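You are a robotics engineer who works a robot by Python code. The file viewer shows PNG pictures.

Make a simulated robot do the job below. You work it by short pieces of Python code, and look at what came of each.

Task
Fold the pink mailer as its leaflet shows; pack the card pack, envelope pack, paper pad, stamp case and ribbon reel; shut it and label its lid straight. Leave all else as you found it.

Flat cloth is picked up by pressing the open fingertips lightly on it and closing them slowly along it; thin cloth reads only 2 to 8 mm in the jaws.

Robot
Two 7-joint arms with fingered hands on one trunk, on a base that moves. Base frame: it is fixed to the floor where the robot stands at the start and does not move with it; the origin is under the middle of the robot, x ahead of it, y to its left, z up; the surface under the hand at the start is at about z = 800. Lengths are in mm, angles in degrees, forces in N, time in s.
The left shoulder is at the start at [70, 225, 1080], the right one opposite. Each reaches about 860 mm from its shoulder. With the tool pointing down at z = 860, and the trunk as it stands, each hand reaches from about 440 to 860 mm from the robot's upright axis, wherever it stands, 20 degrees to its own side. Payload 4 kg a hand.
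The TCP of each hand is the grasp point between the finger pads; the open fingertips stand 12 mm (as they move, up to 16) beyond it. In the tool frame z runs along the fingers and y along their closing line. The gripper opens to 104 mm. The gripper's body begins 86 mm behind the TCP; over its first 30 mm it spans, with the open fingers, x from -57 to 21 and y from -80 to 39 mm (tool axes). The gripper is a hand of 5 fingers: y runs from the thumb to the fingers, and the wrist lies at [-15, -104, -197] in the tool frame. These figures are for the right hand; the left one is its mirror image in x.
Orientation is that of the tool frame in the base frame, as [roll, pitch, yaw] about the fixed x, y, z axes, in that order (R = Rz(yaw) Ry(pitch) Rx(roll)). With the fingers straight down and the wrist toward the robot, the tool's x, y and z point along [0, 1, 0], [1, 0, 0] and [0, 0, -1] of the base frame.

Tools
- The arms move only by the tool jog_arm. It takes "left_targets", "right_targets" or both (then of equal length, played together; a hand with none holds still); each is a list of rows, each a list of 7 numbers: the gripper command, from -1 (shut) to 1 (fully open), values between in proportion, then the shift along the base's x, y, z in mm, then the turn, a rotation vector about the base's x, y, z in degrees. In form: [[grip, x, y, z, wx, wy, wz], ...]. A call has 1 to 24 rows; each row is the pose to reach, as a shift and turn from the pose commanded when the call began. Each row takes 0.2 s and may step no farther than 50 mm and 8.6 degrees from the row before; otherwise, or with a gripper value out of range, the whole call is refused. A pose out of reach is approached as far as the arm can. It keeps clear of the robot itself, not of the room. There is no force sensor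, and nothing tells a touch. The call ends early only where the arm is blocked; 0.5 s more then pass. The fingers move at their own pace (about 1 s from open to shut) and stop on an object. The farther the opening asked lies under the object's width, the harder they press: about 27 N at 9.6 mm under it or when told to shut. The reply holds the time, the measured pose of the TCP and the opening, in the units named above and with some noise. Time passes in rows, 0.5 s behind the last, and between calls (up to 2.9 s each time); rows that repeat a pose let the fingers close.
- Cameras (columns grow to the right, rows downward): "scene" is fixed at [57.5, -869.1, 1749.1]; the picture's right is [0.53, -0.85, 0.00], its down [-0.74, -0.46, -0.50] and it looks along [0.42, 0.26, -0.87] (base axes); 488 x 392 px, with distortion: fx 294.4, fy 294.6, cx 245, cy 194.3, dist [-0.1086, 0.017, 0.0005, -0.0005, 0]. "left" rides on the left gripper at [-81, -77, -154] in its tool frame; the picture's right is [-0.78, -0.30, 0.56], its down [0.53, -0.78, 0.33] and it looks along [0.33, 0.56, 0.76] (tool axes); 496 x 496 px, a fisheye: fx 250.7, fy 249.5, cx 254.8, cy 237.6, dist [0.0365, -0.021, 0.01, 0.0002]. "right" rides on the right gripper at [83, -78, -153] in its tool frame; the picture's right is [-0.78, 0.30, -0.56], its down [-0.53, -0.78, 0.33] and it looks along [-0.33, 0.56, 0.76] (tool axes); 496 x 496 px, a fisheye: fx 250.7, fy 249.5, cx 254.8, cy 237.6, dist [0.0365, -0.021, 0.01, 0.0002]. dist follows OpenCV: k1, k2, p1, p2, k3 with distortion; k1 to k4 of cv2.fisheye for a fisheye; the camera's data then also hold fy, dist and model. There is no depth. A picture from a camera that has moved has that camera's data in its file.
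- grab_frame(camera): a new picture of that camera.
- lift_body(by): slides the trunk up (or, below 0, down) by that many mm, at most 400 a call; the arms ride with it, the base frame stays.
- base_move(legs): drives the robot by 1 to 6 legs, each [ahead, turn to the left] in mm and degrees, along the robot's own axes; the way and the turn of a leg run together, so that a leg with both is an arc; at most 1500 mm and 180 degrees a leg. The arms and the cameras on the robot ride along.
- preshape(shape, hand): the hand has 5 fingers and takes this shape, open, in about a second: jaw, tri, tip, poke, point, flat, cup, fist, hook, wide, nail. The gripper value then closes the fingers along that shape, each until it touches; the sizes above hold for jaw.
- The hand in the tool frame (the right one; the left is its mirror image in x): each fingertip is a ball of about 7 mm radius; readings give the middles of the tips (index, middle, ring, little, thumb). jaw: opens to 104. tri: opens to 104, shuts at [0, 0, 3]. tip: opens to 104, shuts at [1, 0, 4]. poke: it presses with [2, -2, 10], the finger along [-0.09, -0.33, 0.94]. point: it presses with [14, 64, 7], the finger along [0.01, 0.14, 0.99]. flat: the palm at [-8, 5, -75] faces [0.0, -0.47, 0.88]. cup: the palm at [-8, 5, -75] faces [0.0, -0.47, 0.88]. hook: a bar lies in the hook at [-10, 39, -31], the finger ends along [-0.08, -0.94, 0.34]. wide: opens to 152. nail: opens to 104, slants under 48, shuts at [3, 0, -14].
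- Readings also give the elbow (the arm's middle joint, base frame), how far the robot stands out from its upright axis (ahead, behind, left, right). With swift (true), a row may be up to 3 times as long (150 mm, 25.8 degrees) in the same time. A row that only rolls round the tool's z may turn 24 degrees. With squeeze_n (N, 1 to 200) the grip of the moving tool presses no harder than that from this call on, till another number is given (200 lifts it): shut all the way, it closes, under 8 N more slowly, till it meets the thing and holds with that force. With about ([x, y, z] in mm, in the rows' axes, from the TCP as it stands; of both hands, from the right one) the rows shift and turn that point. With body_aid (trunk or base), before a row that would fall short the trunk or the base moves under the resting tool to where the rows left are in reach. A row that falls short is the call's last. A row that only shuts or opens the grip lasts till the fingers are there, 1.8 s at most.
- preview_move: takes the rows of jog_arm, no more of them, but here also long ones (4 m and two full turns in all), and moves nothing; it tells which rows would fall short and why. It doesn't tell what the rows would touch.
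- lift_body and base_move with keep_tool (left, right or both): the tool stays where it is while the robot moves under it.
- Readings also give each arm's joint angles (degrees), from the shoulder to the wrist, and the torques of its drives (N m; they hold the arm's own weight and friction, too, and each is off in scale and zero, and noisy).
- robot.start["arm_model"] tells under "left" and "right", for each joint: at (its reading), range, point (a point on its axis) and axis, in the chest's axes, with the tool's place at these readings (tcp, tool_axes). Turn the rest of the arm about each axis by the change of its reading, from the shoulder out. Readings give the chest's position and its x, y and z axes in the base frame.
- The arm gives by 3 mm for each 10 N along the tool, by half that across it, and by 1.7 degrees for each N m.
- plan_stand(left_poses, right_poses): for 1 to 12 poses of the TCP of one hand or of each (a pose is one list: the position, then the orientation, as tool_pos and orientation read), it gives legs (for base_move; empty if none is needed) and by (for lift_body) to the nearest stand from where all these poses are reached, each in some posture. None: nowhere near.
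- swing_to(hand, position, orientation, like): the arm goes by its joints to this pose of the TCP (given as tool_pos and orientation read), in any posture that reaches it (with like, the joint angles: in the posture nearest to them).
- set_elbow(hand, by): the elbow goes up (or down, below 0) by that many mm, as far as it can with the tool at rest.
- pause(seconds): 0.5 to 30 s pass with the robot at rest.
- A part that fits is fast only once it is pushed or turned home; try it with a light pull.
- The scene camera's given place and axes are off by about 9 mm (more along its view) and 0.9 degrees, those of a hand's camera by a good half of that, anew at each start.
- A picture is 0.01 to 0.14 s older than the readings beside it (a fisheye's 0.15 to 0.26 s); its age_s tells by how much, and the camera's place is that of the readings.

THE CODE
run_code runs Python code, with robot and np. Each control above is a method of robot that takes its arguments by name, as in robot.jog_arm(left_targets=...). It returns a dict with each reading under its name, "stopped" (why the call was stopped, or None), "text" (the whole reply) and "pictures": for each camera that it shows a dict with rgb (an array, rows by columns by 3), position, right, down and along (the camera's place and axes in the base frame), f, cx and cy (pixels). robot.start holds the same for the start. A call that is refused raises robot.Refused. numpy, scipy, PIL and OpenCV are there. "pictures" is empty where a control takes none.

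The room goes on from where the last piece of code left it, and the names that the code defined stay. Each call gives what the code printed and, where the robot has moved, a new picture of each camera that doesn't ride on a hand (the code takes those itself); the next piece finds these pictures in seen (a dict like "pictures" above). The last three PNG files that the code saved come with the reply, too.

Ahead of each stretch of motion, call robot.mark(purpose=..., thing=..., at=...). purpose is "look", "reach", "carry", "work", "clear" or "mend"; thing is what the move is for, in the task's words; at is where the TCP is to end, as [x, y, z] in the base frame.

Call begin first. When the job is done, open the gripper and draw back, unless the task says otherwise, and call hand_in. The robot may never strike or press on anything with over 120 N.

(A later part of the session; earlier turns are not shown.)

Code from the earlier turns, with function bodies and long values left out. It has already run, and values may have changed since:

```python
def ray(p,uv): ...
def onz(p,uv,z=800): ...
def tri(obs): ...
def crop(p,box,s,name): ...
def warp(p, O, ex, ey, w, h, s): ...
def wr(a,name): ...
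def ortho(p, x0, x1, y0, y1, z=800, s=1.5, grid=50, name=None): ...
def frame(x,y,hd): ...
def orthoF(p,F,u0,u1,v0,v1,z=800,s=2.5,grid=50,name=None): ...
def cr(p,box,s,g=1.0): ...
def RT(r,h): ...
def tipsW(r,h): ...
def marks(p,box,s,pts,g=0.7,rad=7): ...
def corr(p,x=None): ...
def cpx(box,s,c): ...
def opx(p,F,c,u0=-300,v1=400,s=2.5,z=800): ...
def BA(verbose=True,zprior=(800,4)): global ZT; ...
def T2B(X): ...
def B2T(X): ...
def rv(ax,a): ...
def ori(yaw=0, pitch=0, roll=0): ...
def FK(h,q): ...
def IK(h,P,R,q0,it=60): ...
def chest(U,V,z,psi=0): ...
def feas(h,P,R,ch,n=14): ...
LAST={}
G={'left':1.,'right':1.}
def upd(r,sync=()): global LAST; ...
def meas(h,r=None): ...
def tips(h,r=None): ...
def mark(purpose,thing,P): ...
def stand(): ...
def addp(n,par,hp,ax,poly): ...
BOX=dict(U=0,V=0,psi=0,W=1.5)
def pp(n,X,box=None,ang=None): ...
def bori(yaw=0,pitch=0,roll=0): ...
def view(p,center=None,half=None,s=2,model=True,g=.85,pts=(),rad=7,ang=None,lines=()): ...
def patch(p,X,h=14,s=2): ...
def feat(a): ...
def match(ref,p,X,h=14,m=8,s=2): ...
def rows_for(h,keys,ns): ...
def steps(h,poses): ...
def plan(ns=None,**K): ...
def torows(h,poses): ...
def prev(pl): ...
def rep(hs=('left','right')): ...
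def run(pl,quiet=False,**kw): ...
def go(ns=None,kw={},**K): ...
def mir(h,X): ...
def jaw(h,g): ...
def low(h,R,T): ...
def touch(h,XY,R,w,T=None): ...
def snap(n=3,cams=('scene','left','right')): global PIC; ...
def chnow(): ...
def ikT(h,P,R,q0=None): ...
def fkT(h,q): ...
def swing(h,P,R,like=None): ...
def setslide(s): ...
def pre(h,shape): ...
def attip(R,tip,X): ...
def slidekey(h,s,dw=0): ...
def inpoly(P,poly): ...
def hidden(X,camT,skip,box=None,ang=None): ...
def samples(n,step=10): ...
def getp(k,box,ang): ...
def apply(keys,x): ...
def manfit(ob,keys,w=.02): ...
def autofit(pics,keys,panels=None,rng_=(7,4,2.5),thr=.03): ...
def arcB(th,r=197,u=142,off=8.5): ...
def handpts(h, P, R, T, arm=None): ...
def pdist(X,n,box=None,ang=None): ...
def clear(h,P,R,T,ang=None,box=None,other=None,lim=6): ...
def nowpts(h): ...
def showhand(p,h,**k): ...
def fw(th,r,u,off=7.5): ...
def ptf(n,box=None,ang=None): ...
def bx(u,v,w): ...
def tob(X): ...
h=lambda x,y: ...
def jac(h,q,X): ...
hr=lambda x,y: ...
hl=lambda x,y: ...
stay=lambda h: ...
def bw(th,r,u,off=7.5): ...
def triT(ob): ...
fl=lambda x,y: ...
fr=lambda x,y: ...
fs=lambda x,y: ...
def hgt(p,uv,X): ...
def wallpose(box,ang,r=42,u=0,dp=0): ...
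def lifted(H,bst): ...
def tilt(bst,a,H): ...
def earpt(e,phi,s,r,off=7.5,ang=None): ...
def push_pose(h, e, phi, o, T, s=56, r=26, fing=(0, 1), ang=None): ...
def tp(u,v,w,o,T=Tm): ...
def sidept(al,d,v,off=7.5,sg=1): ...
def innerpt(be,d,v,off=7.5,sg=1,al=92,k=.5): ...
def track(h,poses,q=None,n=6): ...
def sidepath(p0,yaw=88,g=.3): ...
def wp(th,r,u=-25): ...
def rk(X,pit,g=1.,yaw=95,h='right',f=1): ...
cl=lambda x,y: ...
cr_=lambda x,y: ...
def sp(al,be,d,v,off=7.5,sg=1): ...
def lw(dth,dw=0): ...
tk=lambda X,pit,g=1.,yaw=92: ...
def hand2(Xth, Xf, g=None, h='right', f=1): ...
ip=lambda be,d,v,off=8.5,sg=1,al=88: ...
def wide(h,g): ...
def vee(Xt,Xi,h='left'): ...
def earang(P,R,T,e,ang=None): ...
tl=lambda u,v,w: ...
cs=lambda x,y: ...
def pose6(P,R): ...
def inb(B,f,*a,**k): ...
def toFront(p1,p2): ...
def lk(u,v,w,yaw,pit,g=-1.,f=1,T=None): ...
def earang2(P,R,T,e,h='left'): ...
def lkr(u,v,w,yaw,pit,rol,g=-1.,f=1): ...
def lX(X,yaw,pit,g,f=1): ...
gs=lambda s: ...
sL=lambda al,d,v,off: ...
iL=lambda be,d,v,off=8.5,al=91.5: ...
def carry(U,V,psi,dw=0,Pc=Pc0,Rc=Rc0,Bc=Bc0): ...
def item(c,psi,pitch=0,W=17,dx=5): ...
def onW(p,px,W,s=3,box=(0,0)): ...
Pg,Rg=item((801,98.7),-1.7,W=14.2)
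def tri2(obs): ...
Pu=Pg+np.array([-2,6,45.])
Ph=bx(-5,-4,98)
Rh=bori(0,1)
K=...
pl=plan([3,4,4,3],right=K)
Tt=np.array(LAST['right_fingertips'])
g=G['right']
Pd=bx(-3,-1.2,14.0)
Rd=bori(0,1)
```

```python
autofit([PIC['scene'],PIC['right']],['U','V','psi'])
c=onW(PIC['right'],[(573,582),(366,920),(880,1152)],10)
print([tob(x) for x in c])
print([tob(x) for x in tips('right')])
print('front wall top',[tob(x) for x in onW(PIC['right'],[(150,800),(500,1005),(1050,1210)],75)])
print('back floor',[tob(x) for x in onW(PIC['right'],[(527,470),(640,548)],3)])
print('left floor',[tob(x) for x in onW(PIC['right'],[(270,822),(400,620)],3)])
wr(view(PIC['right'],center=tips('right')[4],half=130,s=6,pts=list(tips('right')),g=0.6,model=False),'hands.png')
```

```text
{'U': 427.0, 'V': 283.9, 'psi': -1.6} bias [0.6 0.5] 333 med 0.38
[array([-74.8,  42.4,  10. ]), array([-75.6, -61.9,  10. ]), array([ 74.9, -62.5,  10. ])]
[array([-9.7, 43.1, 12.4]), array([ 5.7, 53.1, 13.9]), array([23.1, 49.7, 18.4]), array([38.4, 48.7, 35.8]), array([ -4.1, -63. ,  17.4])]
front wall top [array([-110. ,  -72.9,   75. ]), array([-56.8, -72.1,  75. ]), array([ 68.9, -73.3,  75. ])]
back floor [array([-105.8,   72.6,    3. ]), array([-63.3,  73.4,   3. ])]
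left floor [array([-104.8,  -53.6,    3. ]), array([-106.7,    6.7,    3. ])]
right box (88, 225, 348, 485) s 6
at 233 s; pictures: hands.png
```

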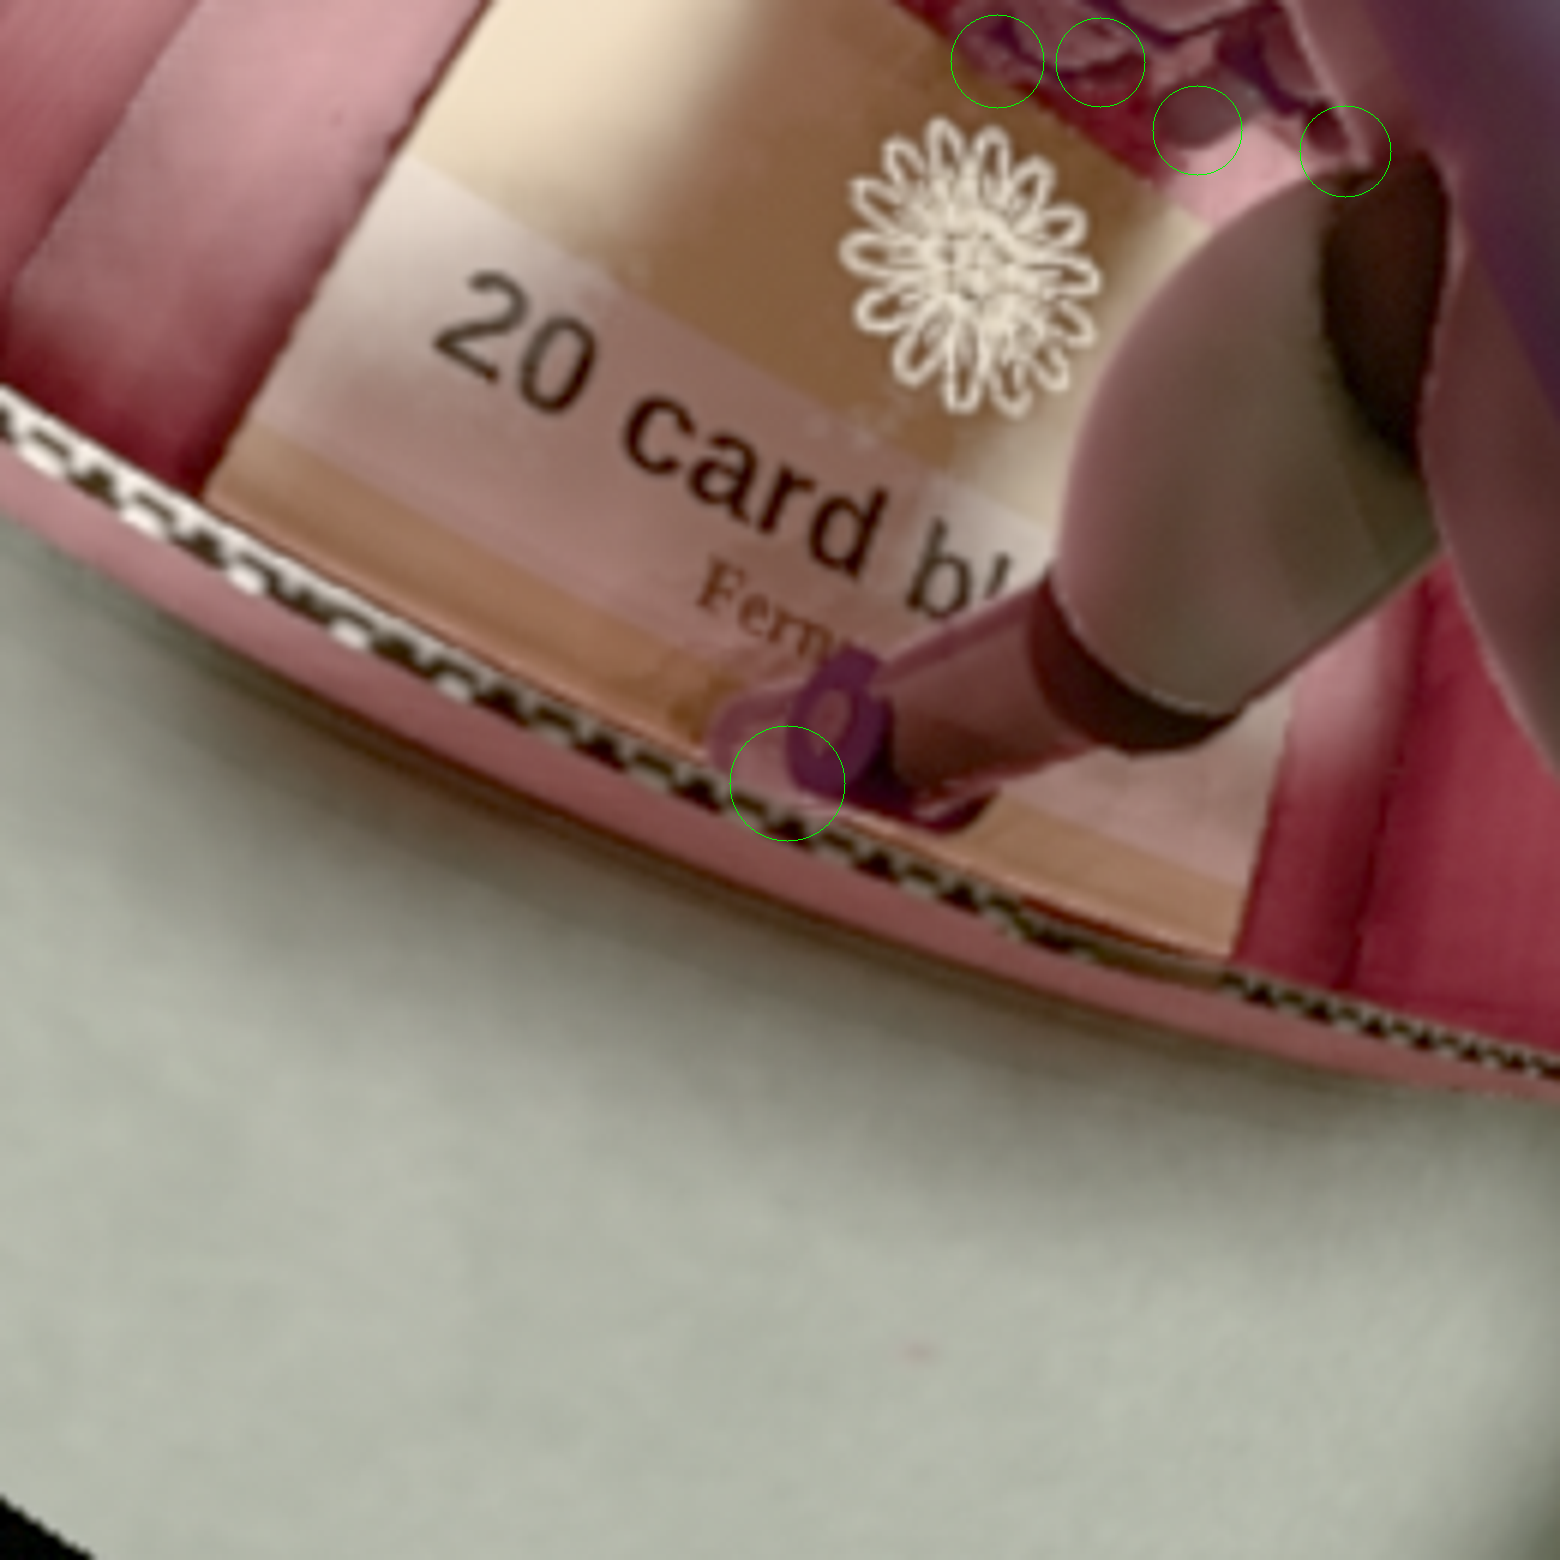

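```python
Pe,Re=item((807.5,261),-2,W=62)
K=[(bx(-3,-3,27),bori(0,1),gs(120)),(bx(-3,-5,70),bori(0,1),gs(112)),(bx(10,-12,106),bori(0,0),gs(112)),(np.array([620,252,112.]),ori(-2,0,0),gs(130)),(np.array([760,258,95.]),Re,gs(146)),(Pe,Re,gs(146))]
pl=plan([1,1,2,4,3,2],right=K)
for P,R,g_ in pl['right']: print(P,clear('right',P,R,wide('right',g_),lim=12))
mark('clear','card pack',K[2][0])
run({'right':pl['right'][:1]},quiet=True)
print(LAST['right_fingertips'])
snap(cams=('right',))
wr(view(PIC['right'],s=3,pts=list(tips('right')),g=0.65,model=False),'hands.png')
```

```text
[423.9 281.   27. ] {'F:th': 3.5, 'B:f2': 9.3, 'B:f0': 10.0, 'B:f1': 10.0, 'lid:f2': 12.0, 'lid:f1': 10.9}
[423.9 279.   70. ] {'F:th': 6.0}
[427.8 275.6  94. ] {}
[436.7 271.6 106. ] {}
[456.3 267.2 108.3] {}
[491.1 262.  110. ] {}
[534.5 257.1 111.1] {}
[579.6 253.4 111.8] {}
[620. 252. 112.] {}
[657.2 252.6 110.7] {}
[695.  254.2 107.1] {}
[730.4 256.2 101.7] {}
[760. 258.  95.] {}
[785.8 259.8  78.1] {}
[802.5 261.2  62. ] {}
[[4.8, 49.5, 5.5], [-10.8, 56.9, 3.0], [-27.2, 61.0, -1.1], [-41.0, 56.0, -18.8], [0.6, -62.0, -0.9]]
right box (0, 0, 496, 496) s 3
at 234 s; pictures: scene, hands.png
```

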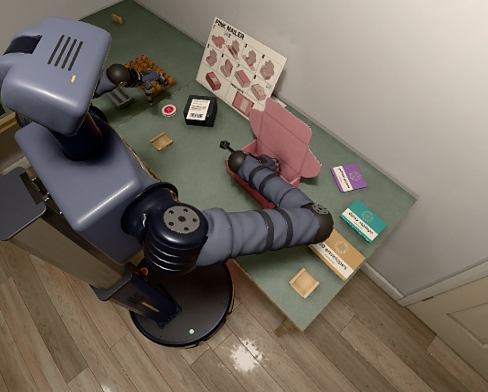

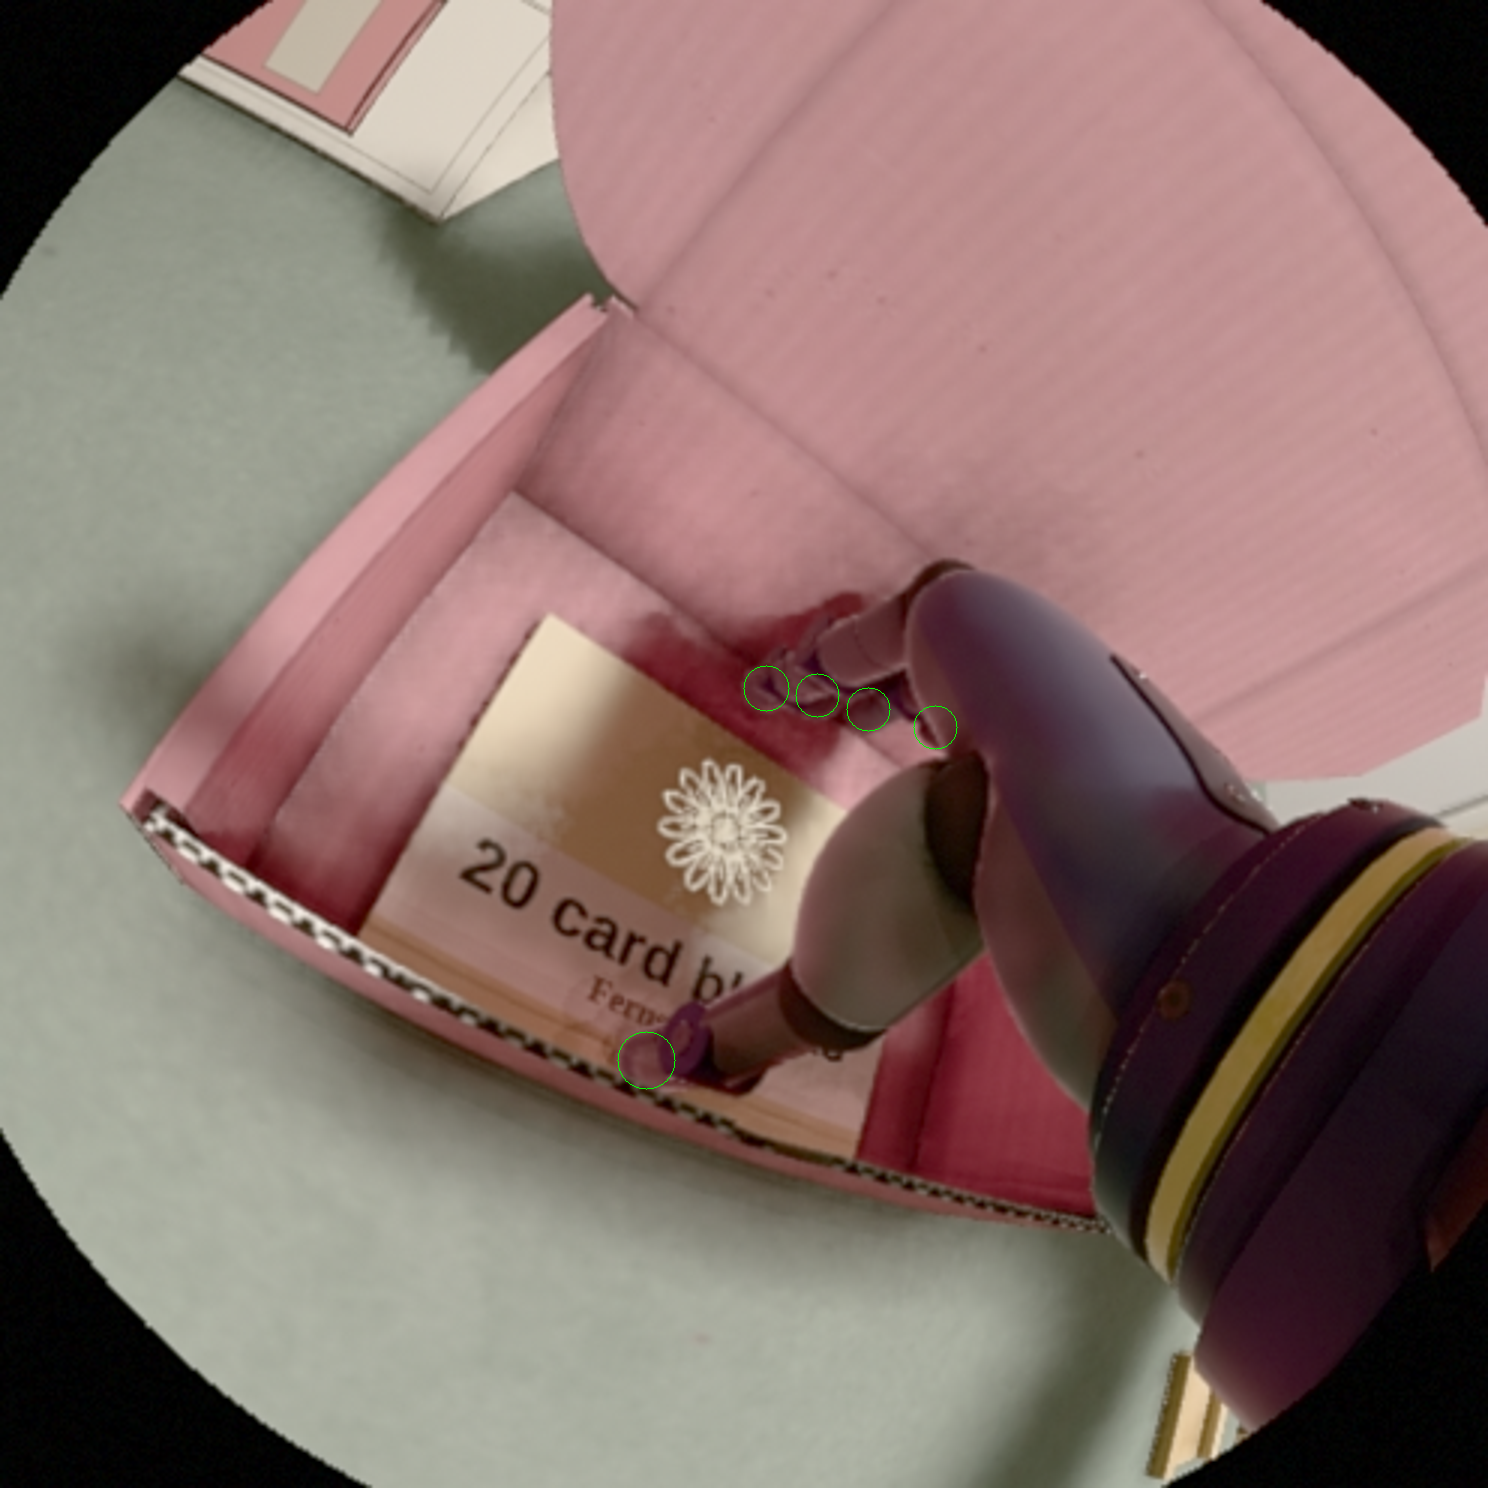

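```python
snap(cams=('right','scene'))
rep(('right',))
autofit([PIC['scene'],PIC['right']],['U','V','psi'])
c=onW(PIC['right'],[(549,613),(845,808),(362,930),(857,1157)],10)
print([tob(x) for x in c])
print([tob(x) for x in tips('right')])
print('back floor',[tob(x) for x in onW(PIC['right'],[(513,492),(640,583)],3)])
print('front wall top',[tob(x) for x in onW(PIC['right'],[(150,820),(500,1022),(1050,1215)],75)])
wr(view(PIC['right'],s=3,pts=list(tips('right')),g=0.65),'hands.png')
```

```text
right P [423.  283.3  28.6] err [-0.9  2.3  1.6] [ 0.3 -0.1 -0.2] gap 115.5 q [  63.   27. -101.  106.   20.  -78.   98.] tq [13.79, 0.2, 5.89, 2.39, -0.79, -0.19, -0.07] elb [730. 137. 308.]
{'U': 428.0, 'V': 283.0, 'psi': -1.6} bias [0.7 0.2] 357 med 0.36
[array([-74.1,  38. ,  10. ]), array([37.8, 39.4, 10. ]), array([-73.9, -62. ,  10. ]), array([ 78. , -63.9,  10. ])]
[array([-9.7, 49.8, 24.2]), array([ 6. , 57.1, 26.9]), array([22.4, 61.1, 31.1]), array([36.1, 55.6, 48.7]), array([ -5.8, -61.8,  28.1])]
back floor [array([-105.1,   72.8,    3. ]), array([-55. ,  72.4,   3. ])]
front wall top [array([-110.5,  -73.4,   75. ]), array([-51.9, -72.5,  75. ]), array([ 87. , -72.6,  75. ])]
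right box (0, 0, 496, 496) s 3
at 234 s; pictures: hands.png
```

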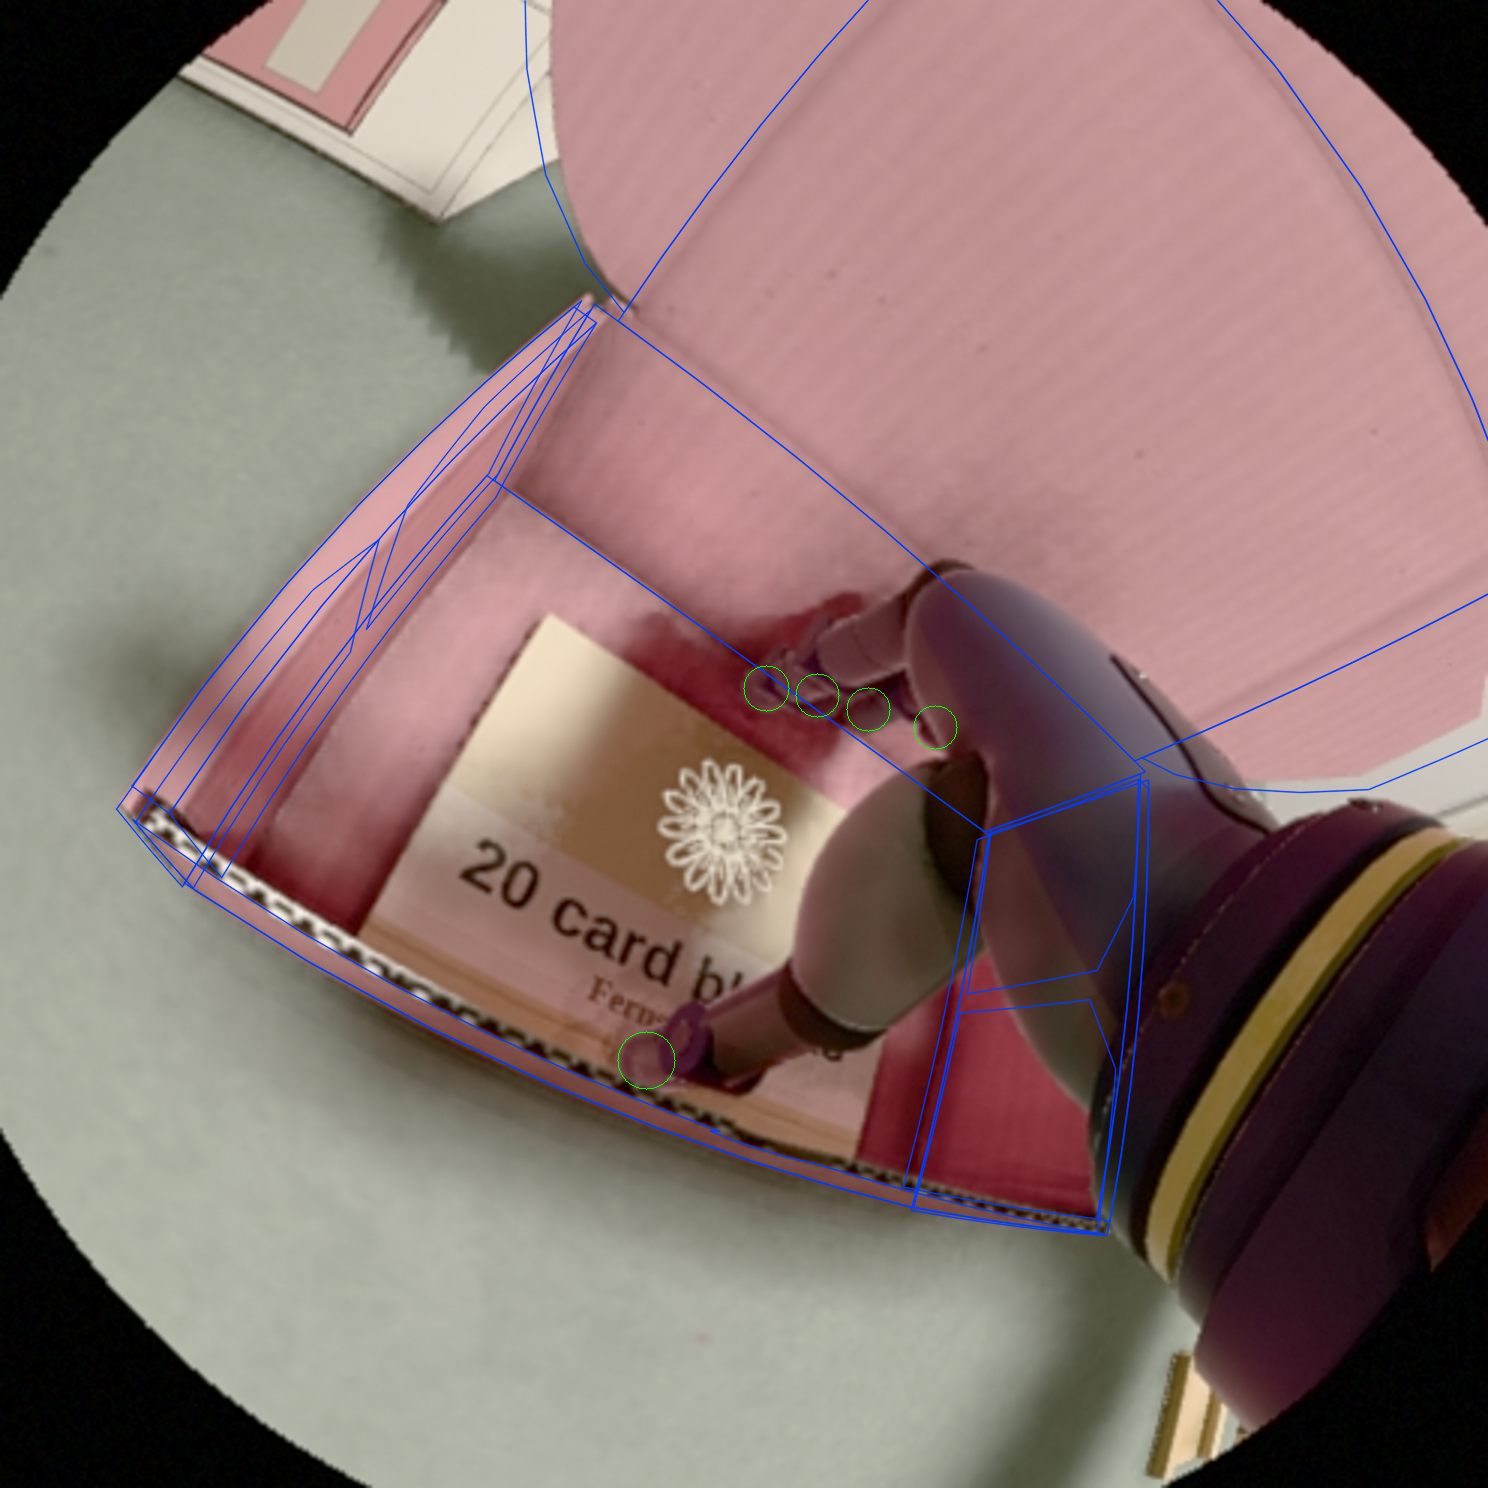

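```python
mark('mend','card pack',bx(-3,10,19))
R0=bori(0,-1)
go([1,1,1],right=[(bx(-3,-5,29),R0,gs(90)),(bx(-3,-8,27),R0,gs(62)),(bx(-3,-8,27),R0,gs(60))])
print([tob(x) for x in tips('right')])
go([1,1,3],right=[(bx(-3,-8,20),R0,gs(60)),(bx(-3,-8,18.3),R0,gs(60)),(bx(-3,11,18.3),R0,gs(60))])
print([tob(x) for x in tips('right')])
snap(cams=('right','scene'))
autofit([PIC['scene'],PIC['right']],['U','V','psi'],rng_=(12,7,4,2.5))
wr(view(PIC['right'],s=3,pts=list(tips('right')),g=0.65),'hands.png')
```

```text
left P [-73.  197.5 150.4] err [ 0.7 -0.2 -1.3] [ 0.1  0.  -0. ] gap 85.6 q [-34.  57.  27. 129.  32. -64.  44.] tq [1.25, 9.33, 5.11, 5.47, -0.71, 0.81, -0.36] elb [-125. -229.  298.]
right P [421.9 276.   27.5] err [-2.9  1.   0.5] [ 0.1 -0.1 -0.2] gap 43.6 q [  63.   27. -100.  107.   23.  -78.   96.] tq [13.63, 0.4, 5.56, 2.6, -0.79, -0.2, -0.02] elb [734. 139. 306.]
[array([-12.3,  21.3,  23.5]), array([ 5.1, 20.5, 24.3]), array([21.3, 24.4, 25.9]), array([36.7, 25.1, 38.5]), array([ -6. , -33.6,  26. ])]
left P [-73.1 197.2 150.4] err [ 0.6 -0.6 -1.3] [ 0.1  0.  -0. ] gap 85.6 q [-34.  57.  27. 129.  32. -64.  44.] tq [1.16, 9.36, 5.07, 5.31, -0.66, 0.8, -0.34] elb [-125. -229.  298.]
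right P [422.3 295.2  22.8] err [-3.   1.2  4.5] [ 0.  -0.  -0.2] gap 47.7 q [ 63.  27. -99. 102.  23. -75.  94.] tq [12.92, 1.66, 4.68, 1.81, -0.59, -0.33, -0.11] elb [728. 139. 309.]
[array([-11.7,  44.2,  18. ]), array([ 5.1, 42.9, 18.3]), array([21.2, 43.6, 21. ]), array([36.6, 44.3, 33.6]), array([ -6.5, -20.6,  20.1])]
{'U': 426.8, 'V': 286.1, 'psi': -1.6} bias [1.2 0.4] 298 med 0.47
right box (0, 0, 496, 496) s 3
at 237 s; pictures: scene, hands.png
```

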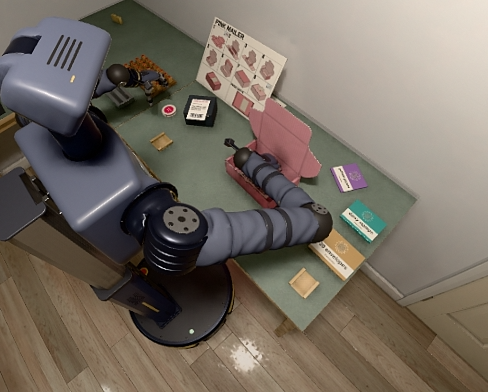

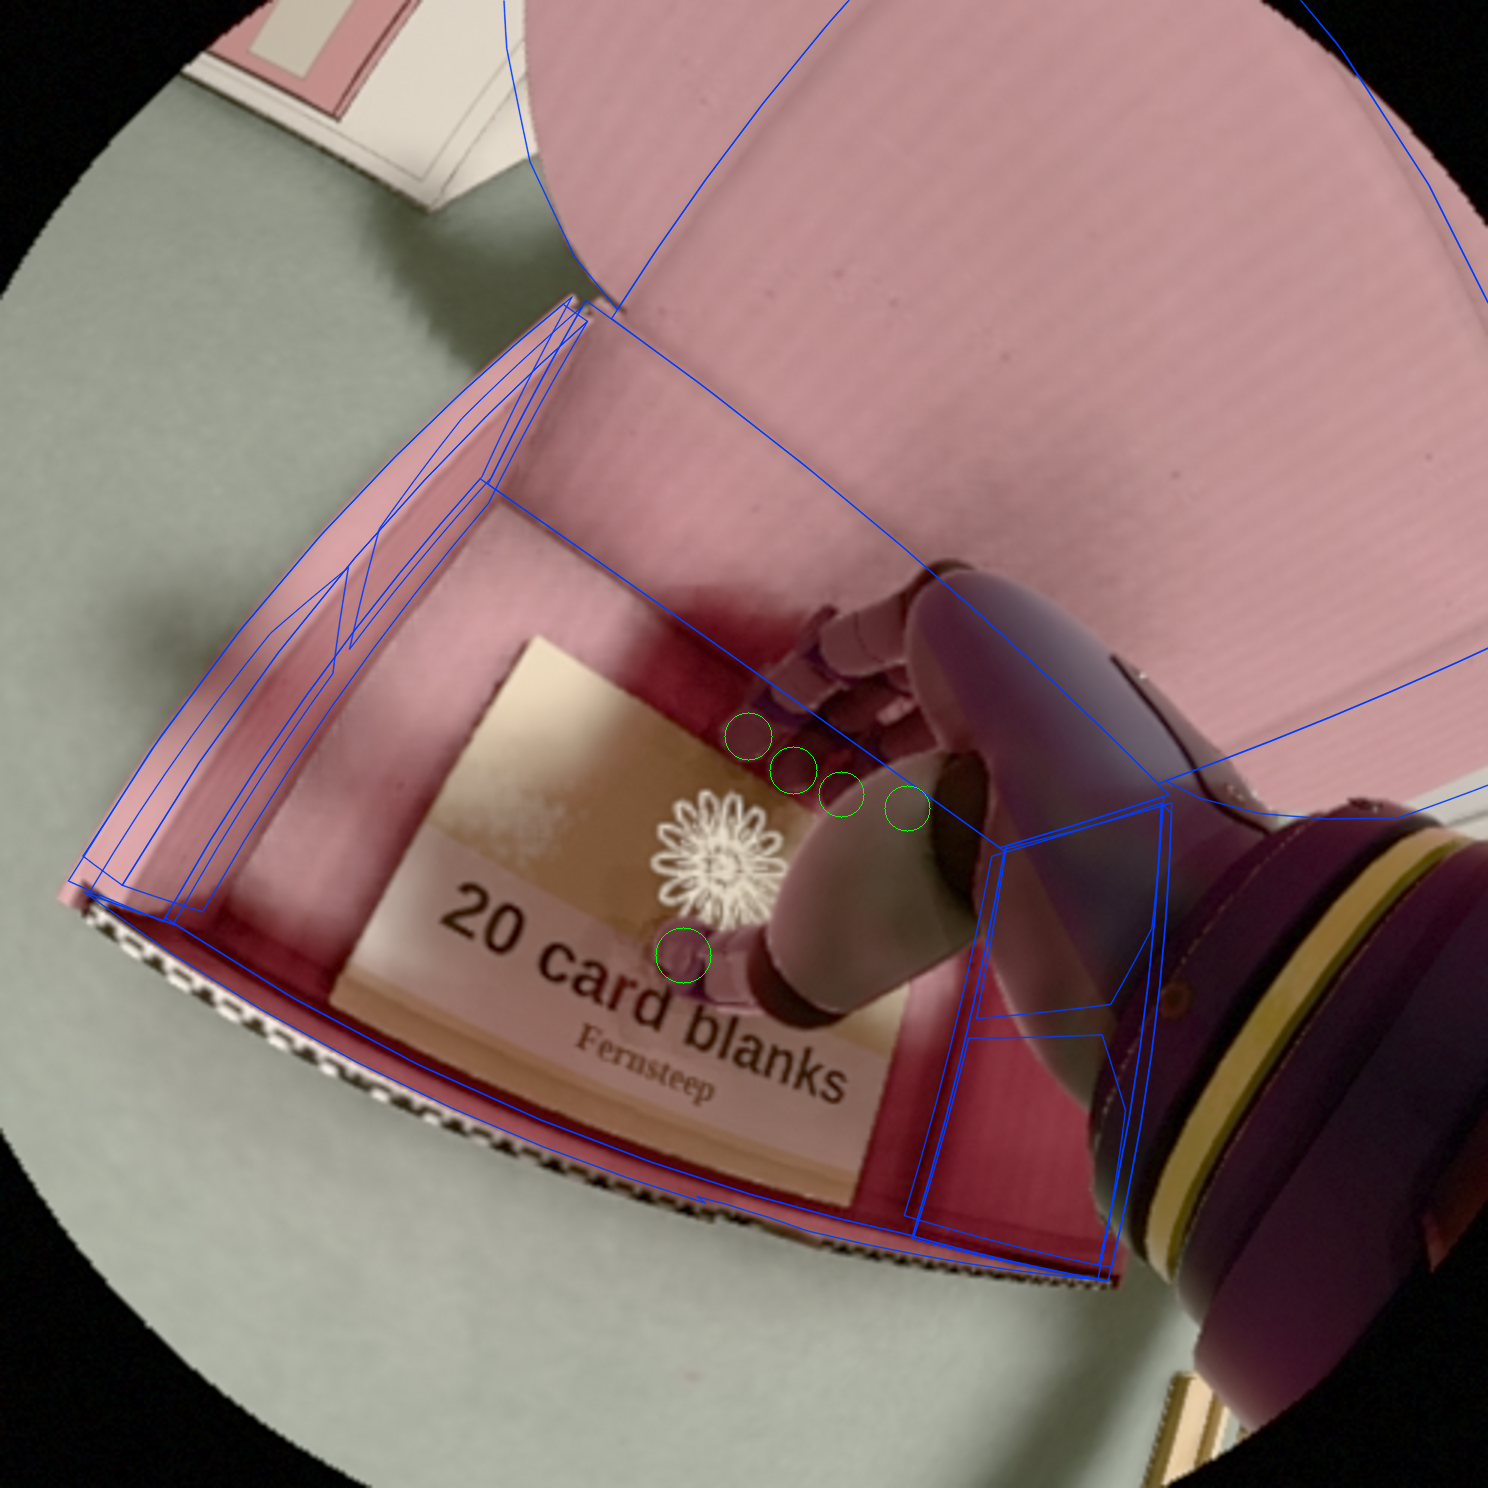

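```python
pR=PIC['right']
c=onW(pR,[(538,635),(330,1000),(851,1205)],10)
print([tob(x) for x in c])
print('back floor',[tob(x) for x in onW(pR,[(497,500),(600,565)],3)])
print('front wall top',[tob(x) for x in onW(pR,[(100,925),(500,1140),(1050,1275)],75)])
wr(view(pR,center=bx(-20,-70,5),half=130,s=6,g=0.5,model=False,lines=[[bx(-105,-72.5,3),bx(-50,-72.5,3),bx(0,-72.5,3),bx(50,-72.5,3),bx(105,-72.5,3)]]),'hands.png')
```

```text
[array([-74.1,  35.3,  10. ]), array([-73.7, -70. ,  10. ]), array([ 77.6, -68.9,  10. ])]
back floor [array([-106.8,   69.5,    3. ]), array([-70.1,  71.7,   3. ])]
front wall top [array([-108.5,  -77.4,   75. ]), array([-45.8, -76.5,  75. ]), array([ 88.2, -75.1,  75. ])]
right box (48, 236, 308, 496) s 6
at 237 s; pictures: hands.png
```

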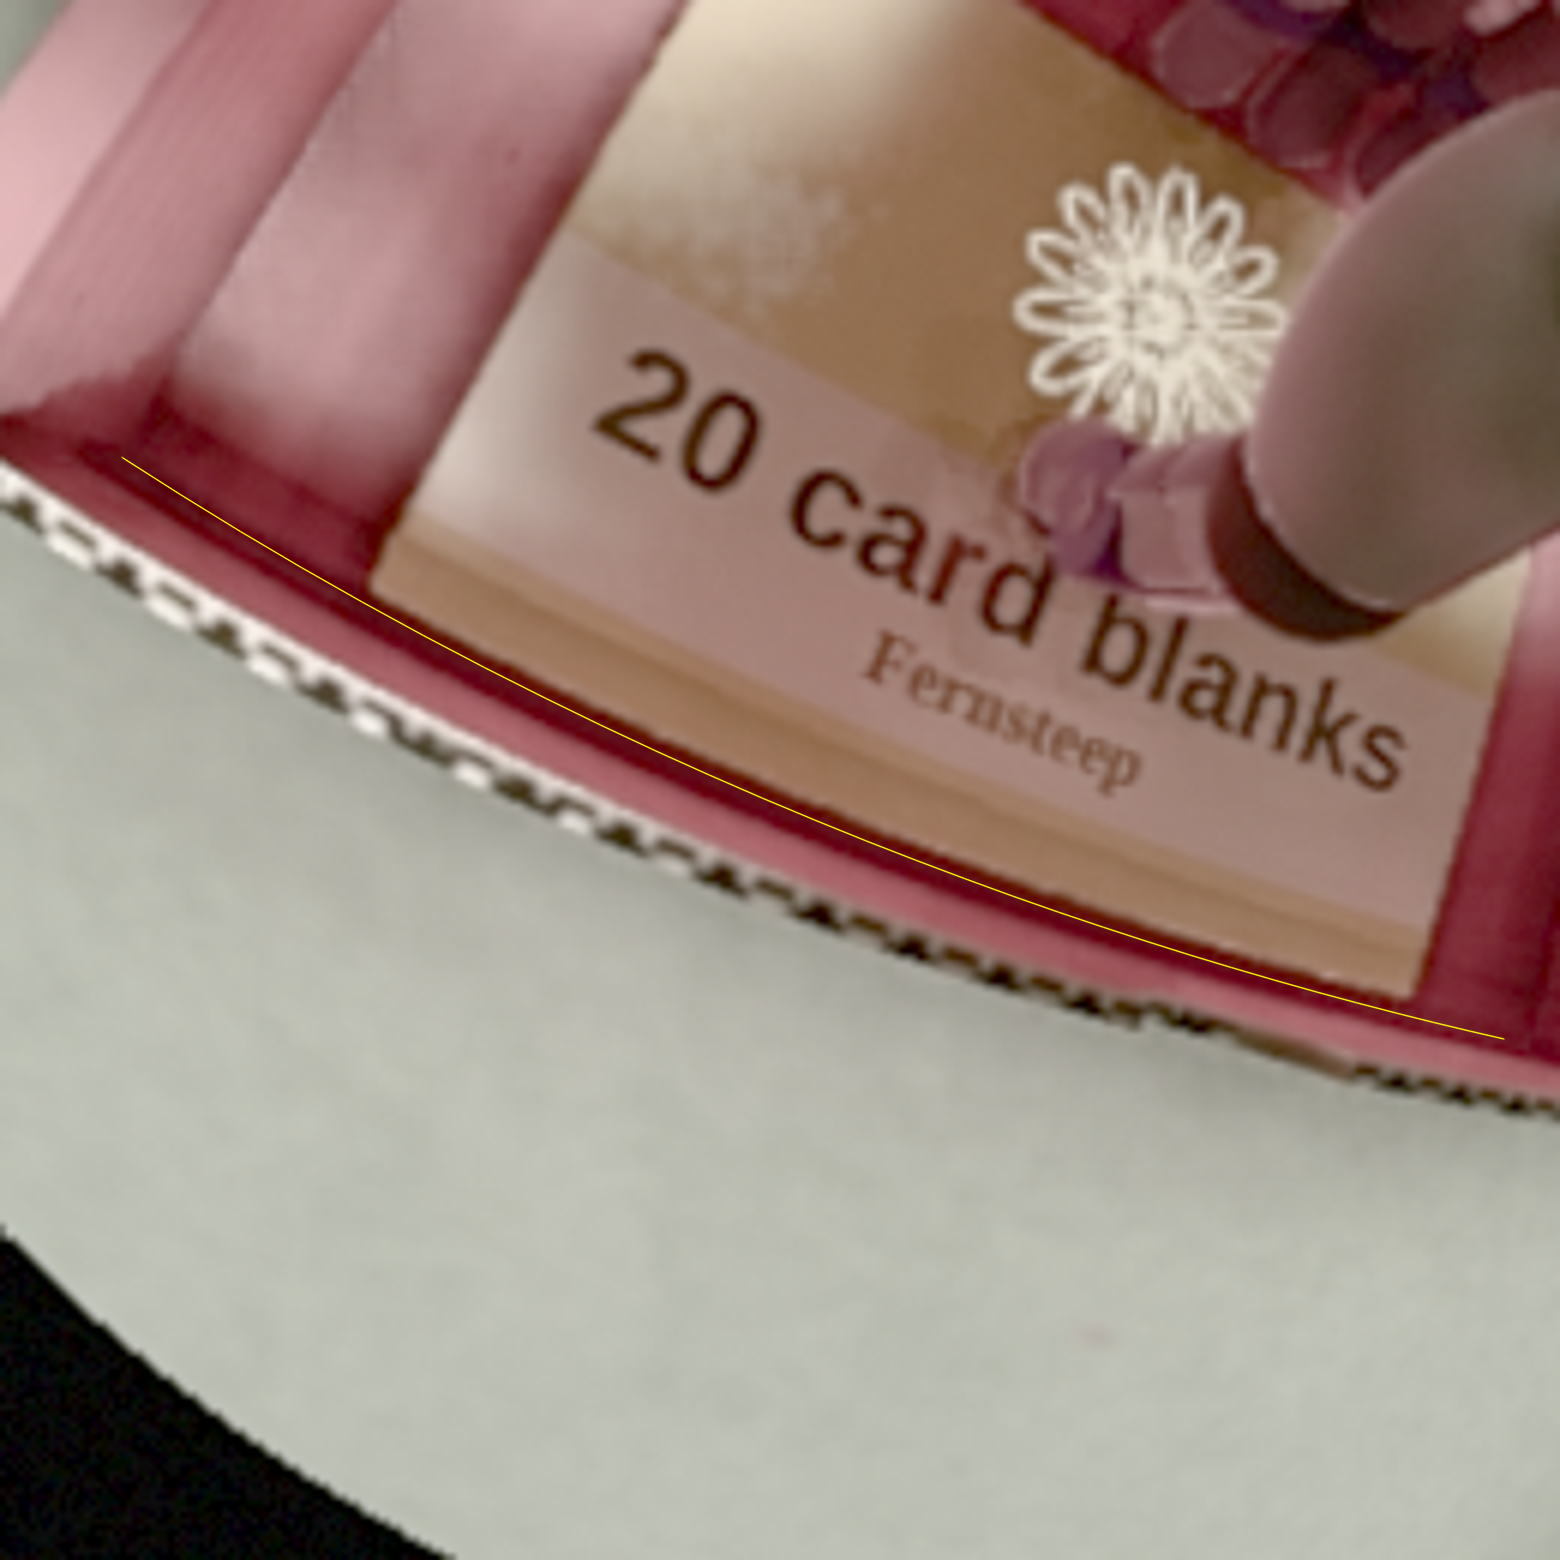

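```python
BOX.update(U=427.0,V=283.6,psi=-1.6)
Pe,Re=item((807.5,261),-2,W=62)
K=[(bx(-3,4,62),bori(0,0),gs(70)),(bx(10,-6,106),bori(0,0),gs(85)),(np.array([620,255,112.]),ori(-2,0,0),gs(130)),(np.array([760,259,95.]),Re,gs(146)),(Pe,Re,gs(146))]
pl=plan([1,2,4,3,2],right=K)
for P,R,g_ in pl['right']: 
    c=clear('right',P,R,wide('right',g_),lim=8)
    if c: print(P,c)
mark('reach','envelope pack',Pe)
run(pl)
print(LAST['right_fingertips'])
snap()
wr(view(PIC['right'],s=3,pts=list(tips('right')),model=False),'hands.png')
wr(view(PIC['scene'],center=bx(200,0,30),half=100,s=8,model=False),'a.png')
```

```text
left P [-73.  197.4 150.2] err [ 0.6 -0.4 -1.5] [0. 0. 0.] gap 85.6 q [-34.  57.  26. 129.  32. -63.  44.] tq [1.23, 9.64, 5.48, 5.63, -0.64, 0.77, -0.36] elb [-124. -227.  300.]
right P [799.5 260.5  64.4] err [-3.  -0.7  2.4] [0.1 0.2 0.2] gap 131.0 q [ 65.  84. -99. 109.  37. -32.  60.] tq [8.06, 6.02, 6.38, 1.24, -0.51, 0.22, 0.0] elb [929. -80. 427.]
[[6.2, 72.7, -6.5], [-11.0, 72.8, -5.5], [-27.5, 73.4, -9.1], [-43.5, 68.7, -28.2], [-0.2, -72.4, -6.6]]
right box (0, 0, 496, 496) s 3
scene box (200, 110, 400, 310) s 8
at 240 s; pictures: scene, hands.png, a.png
```

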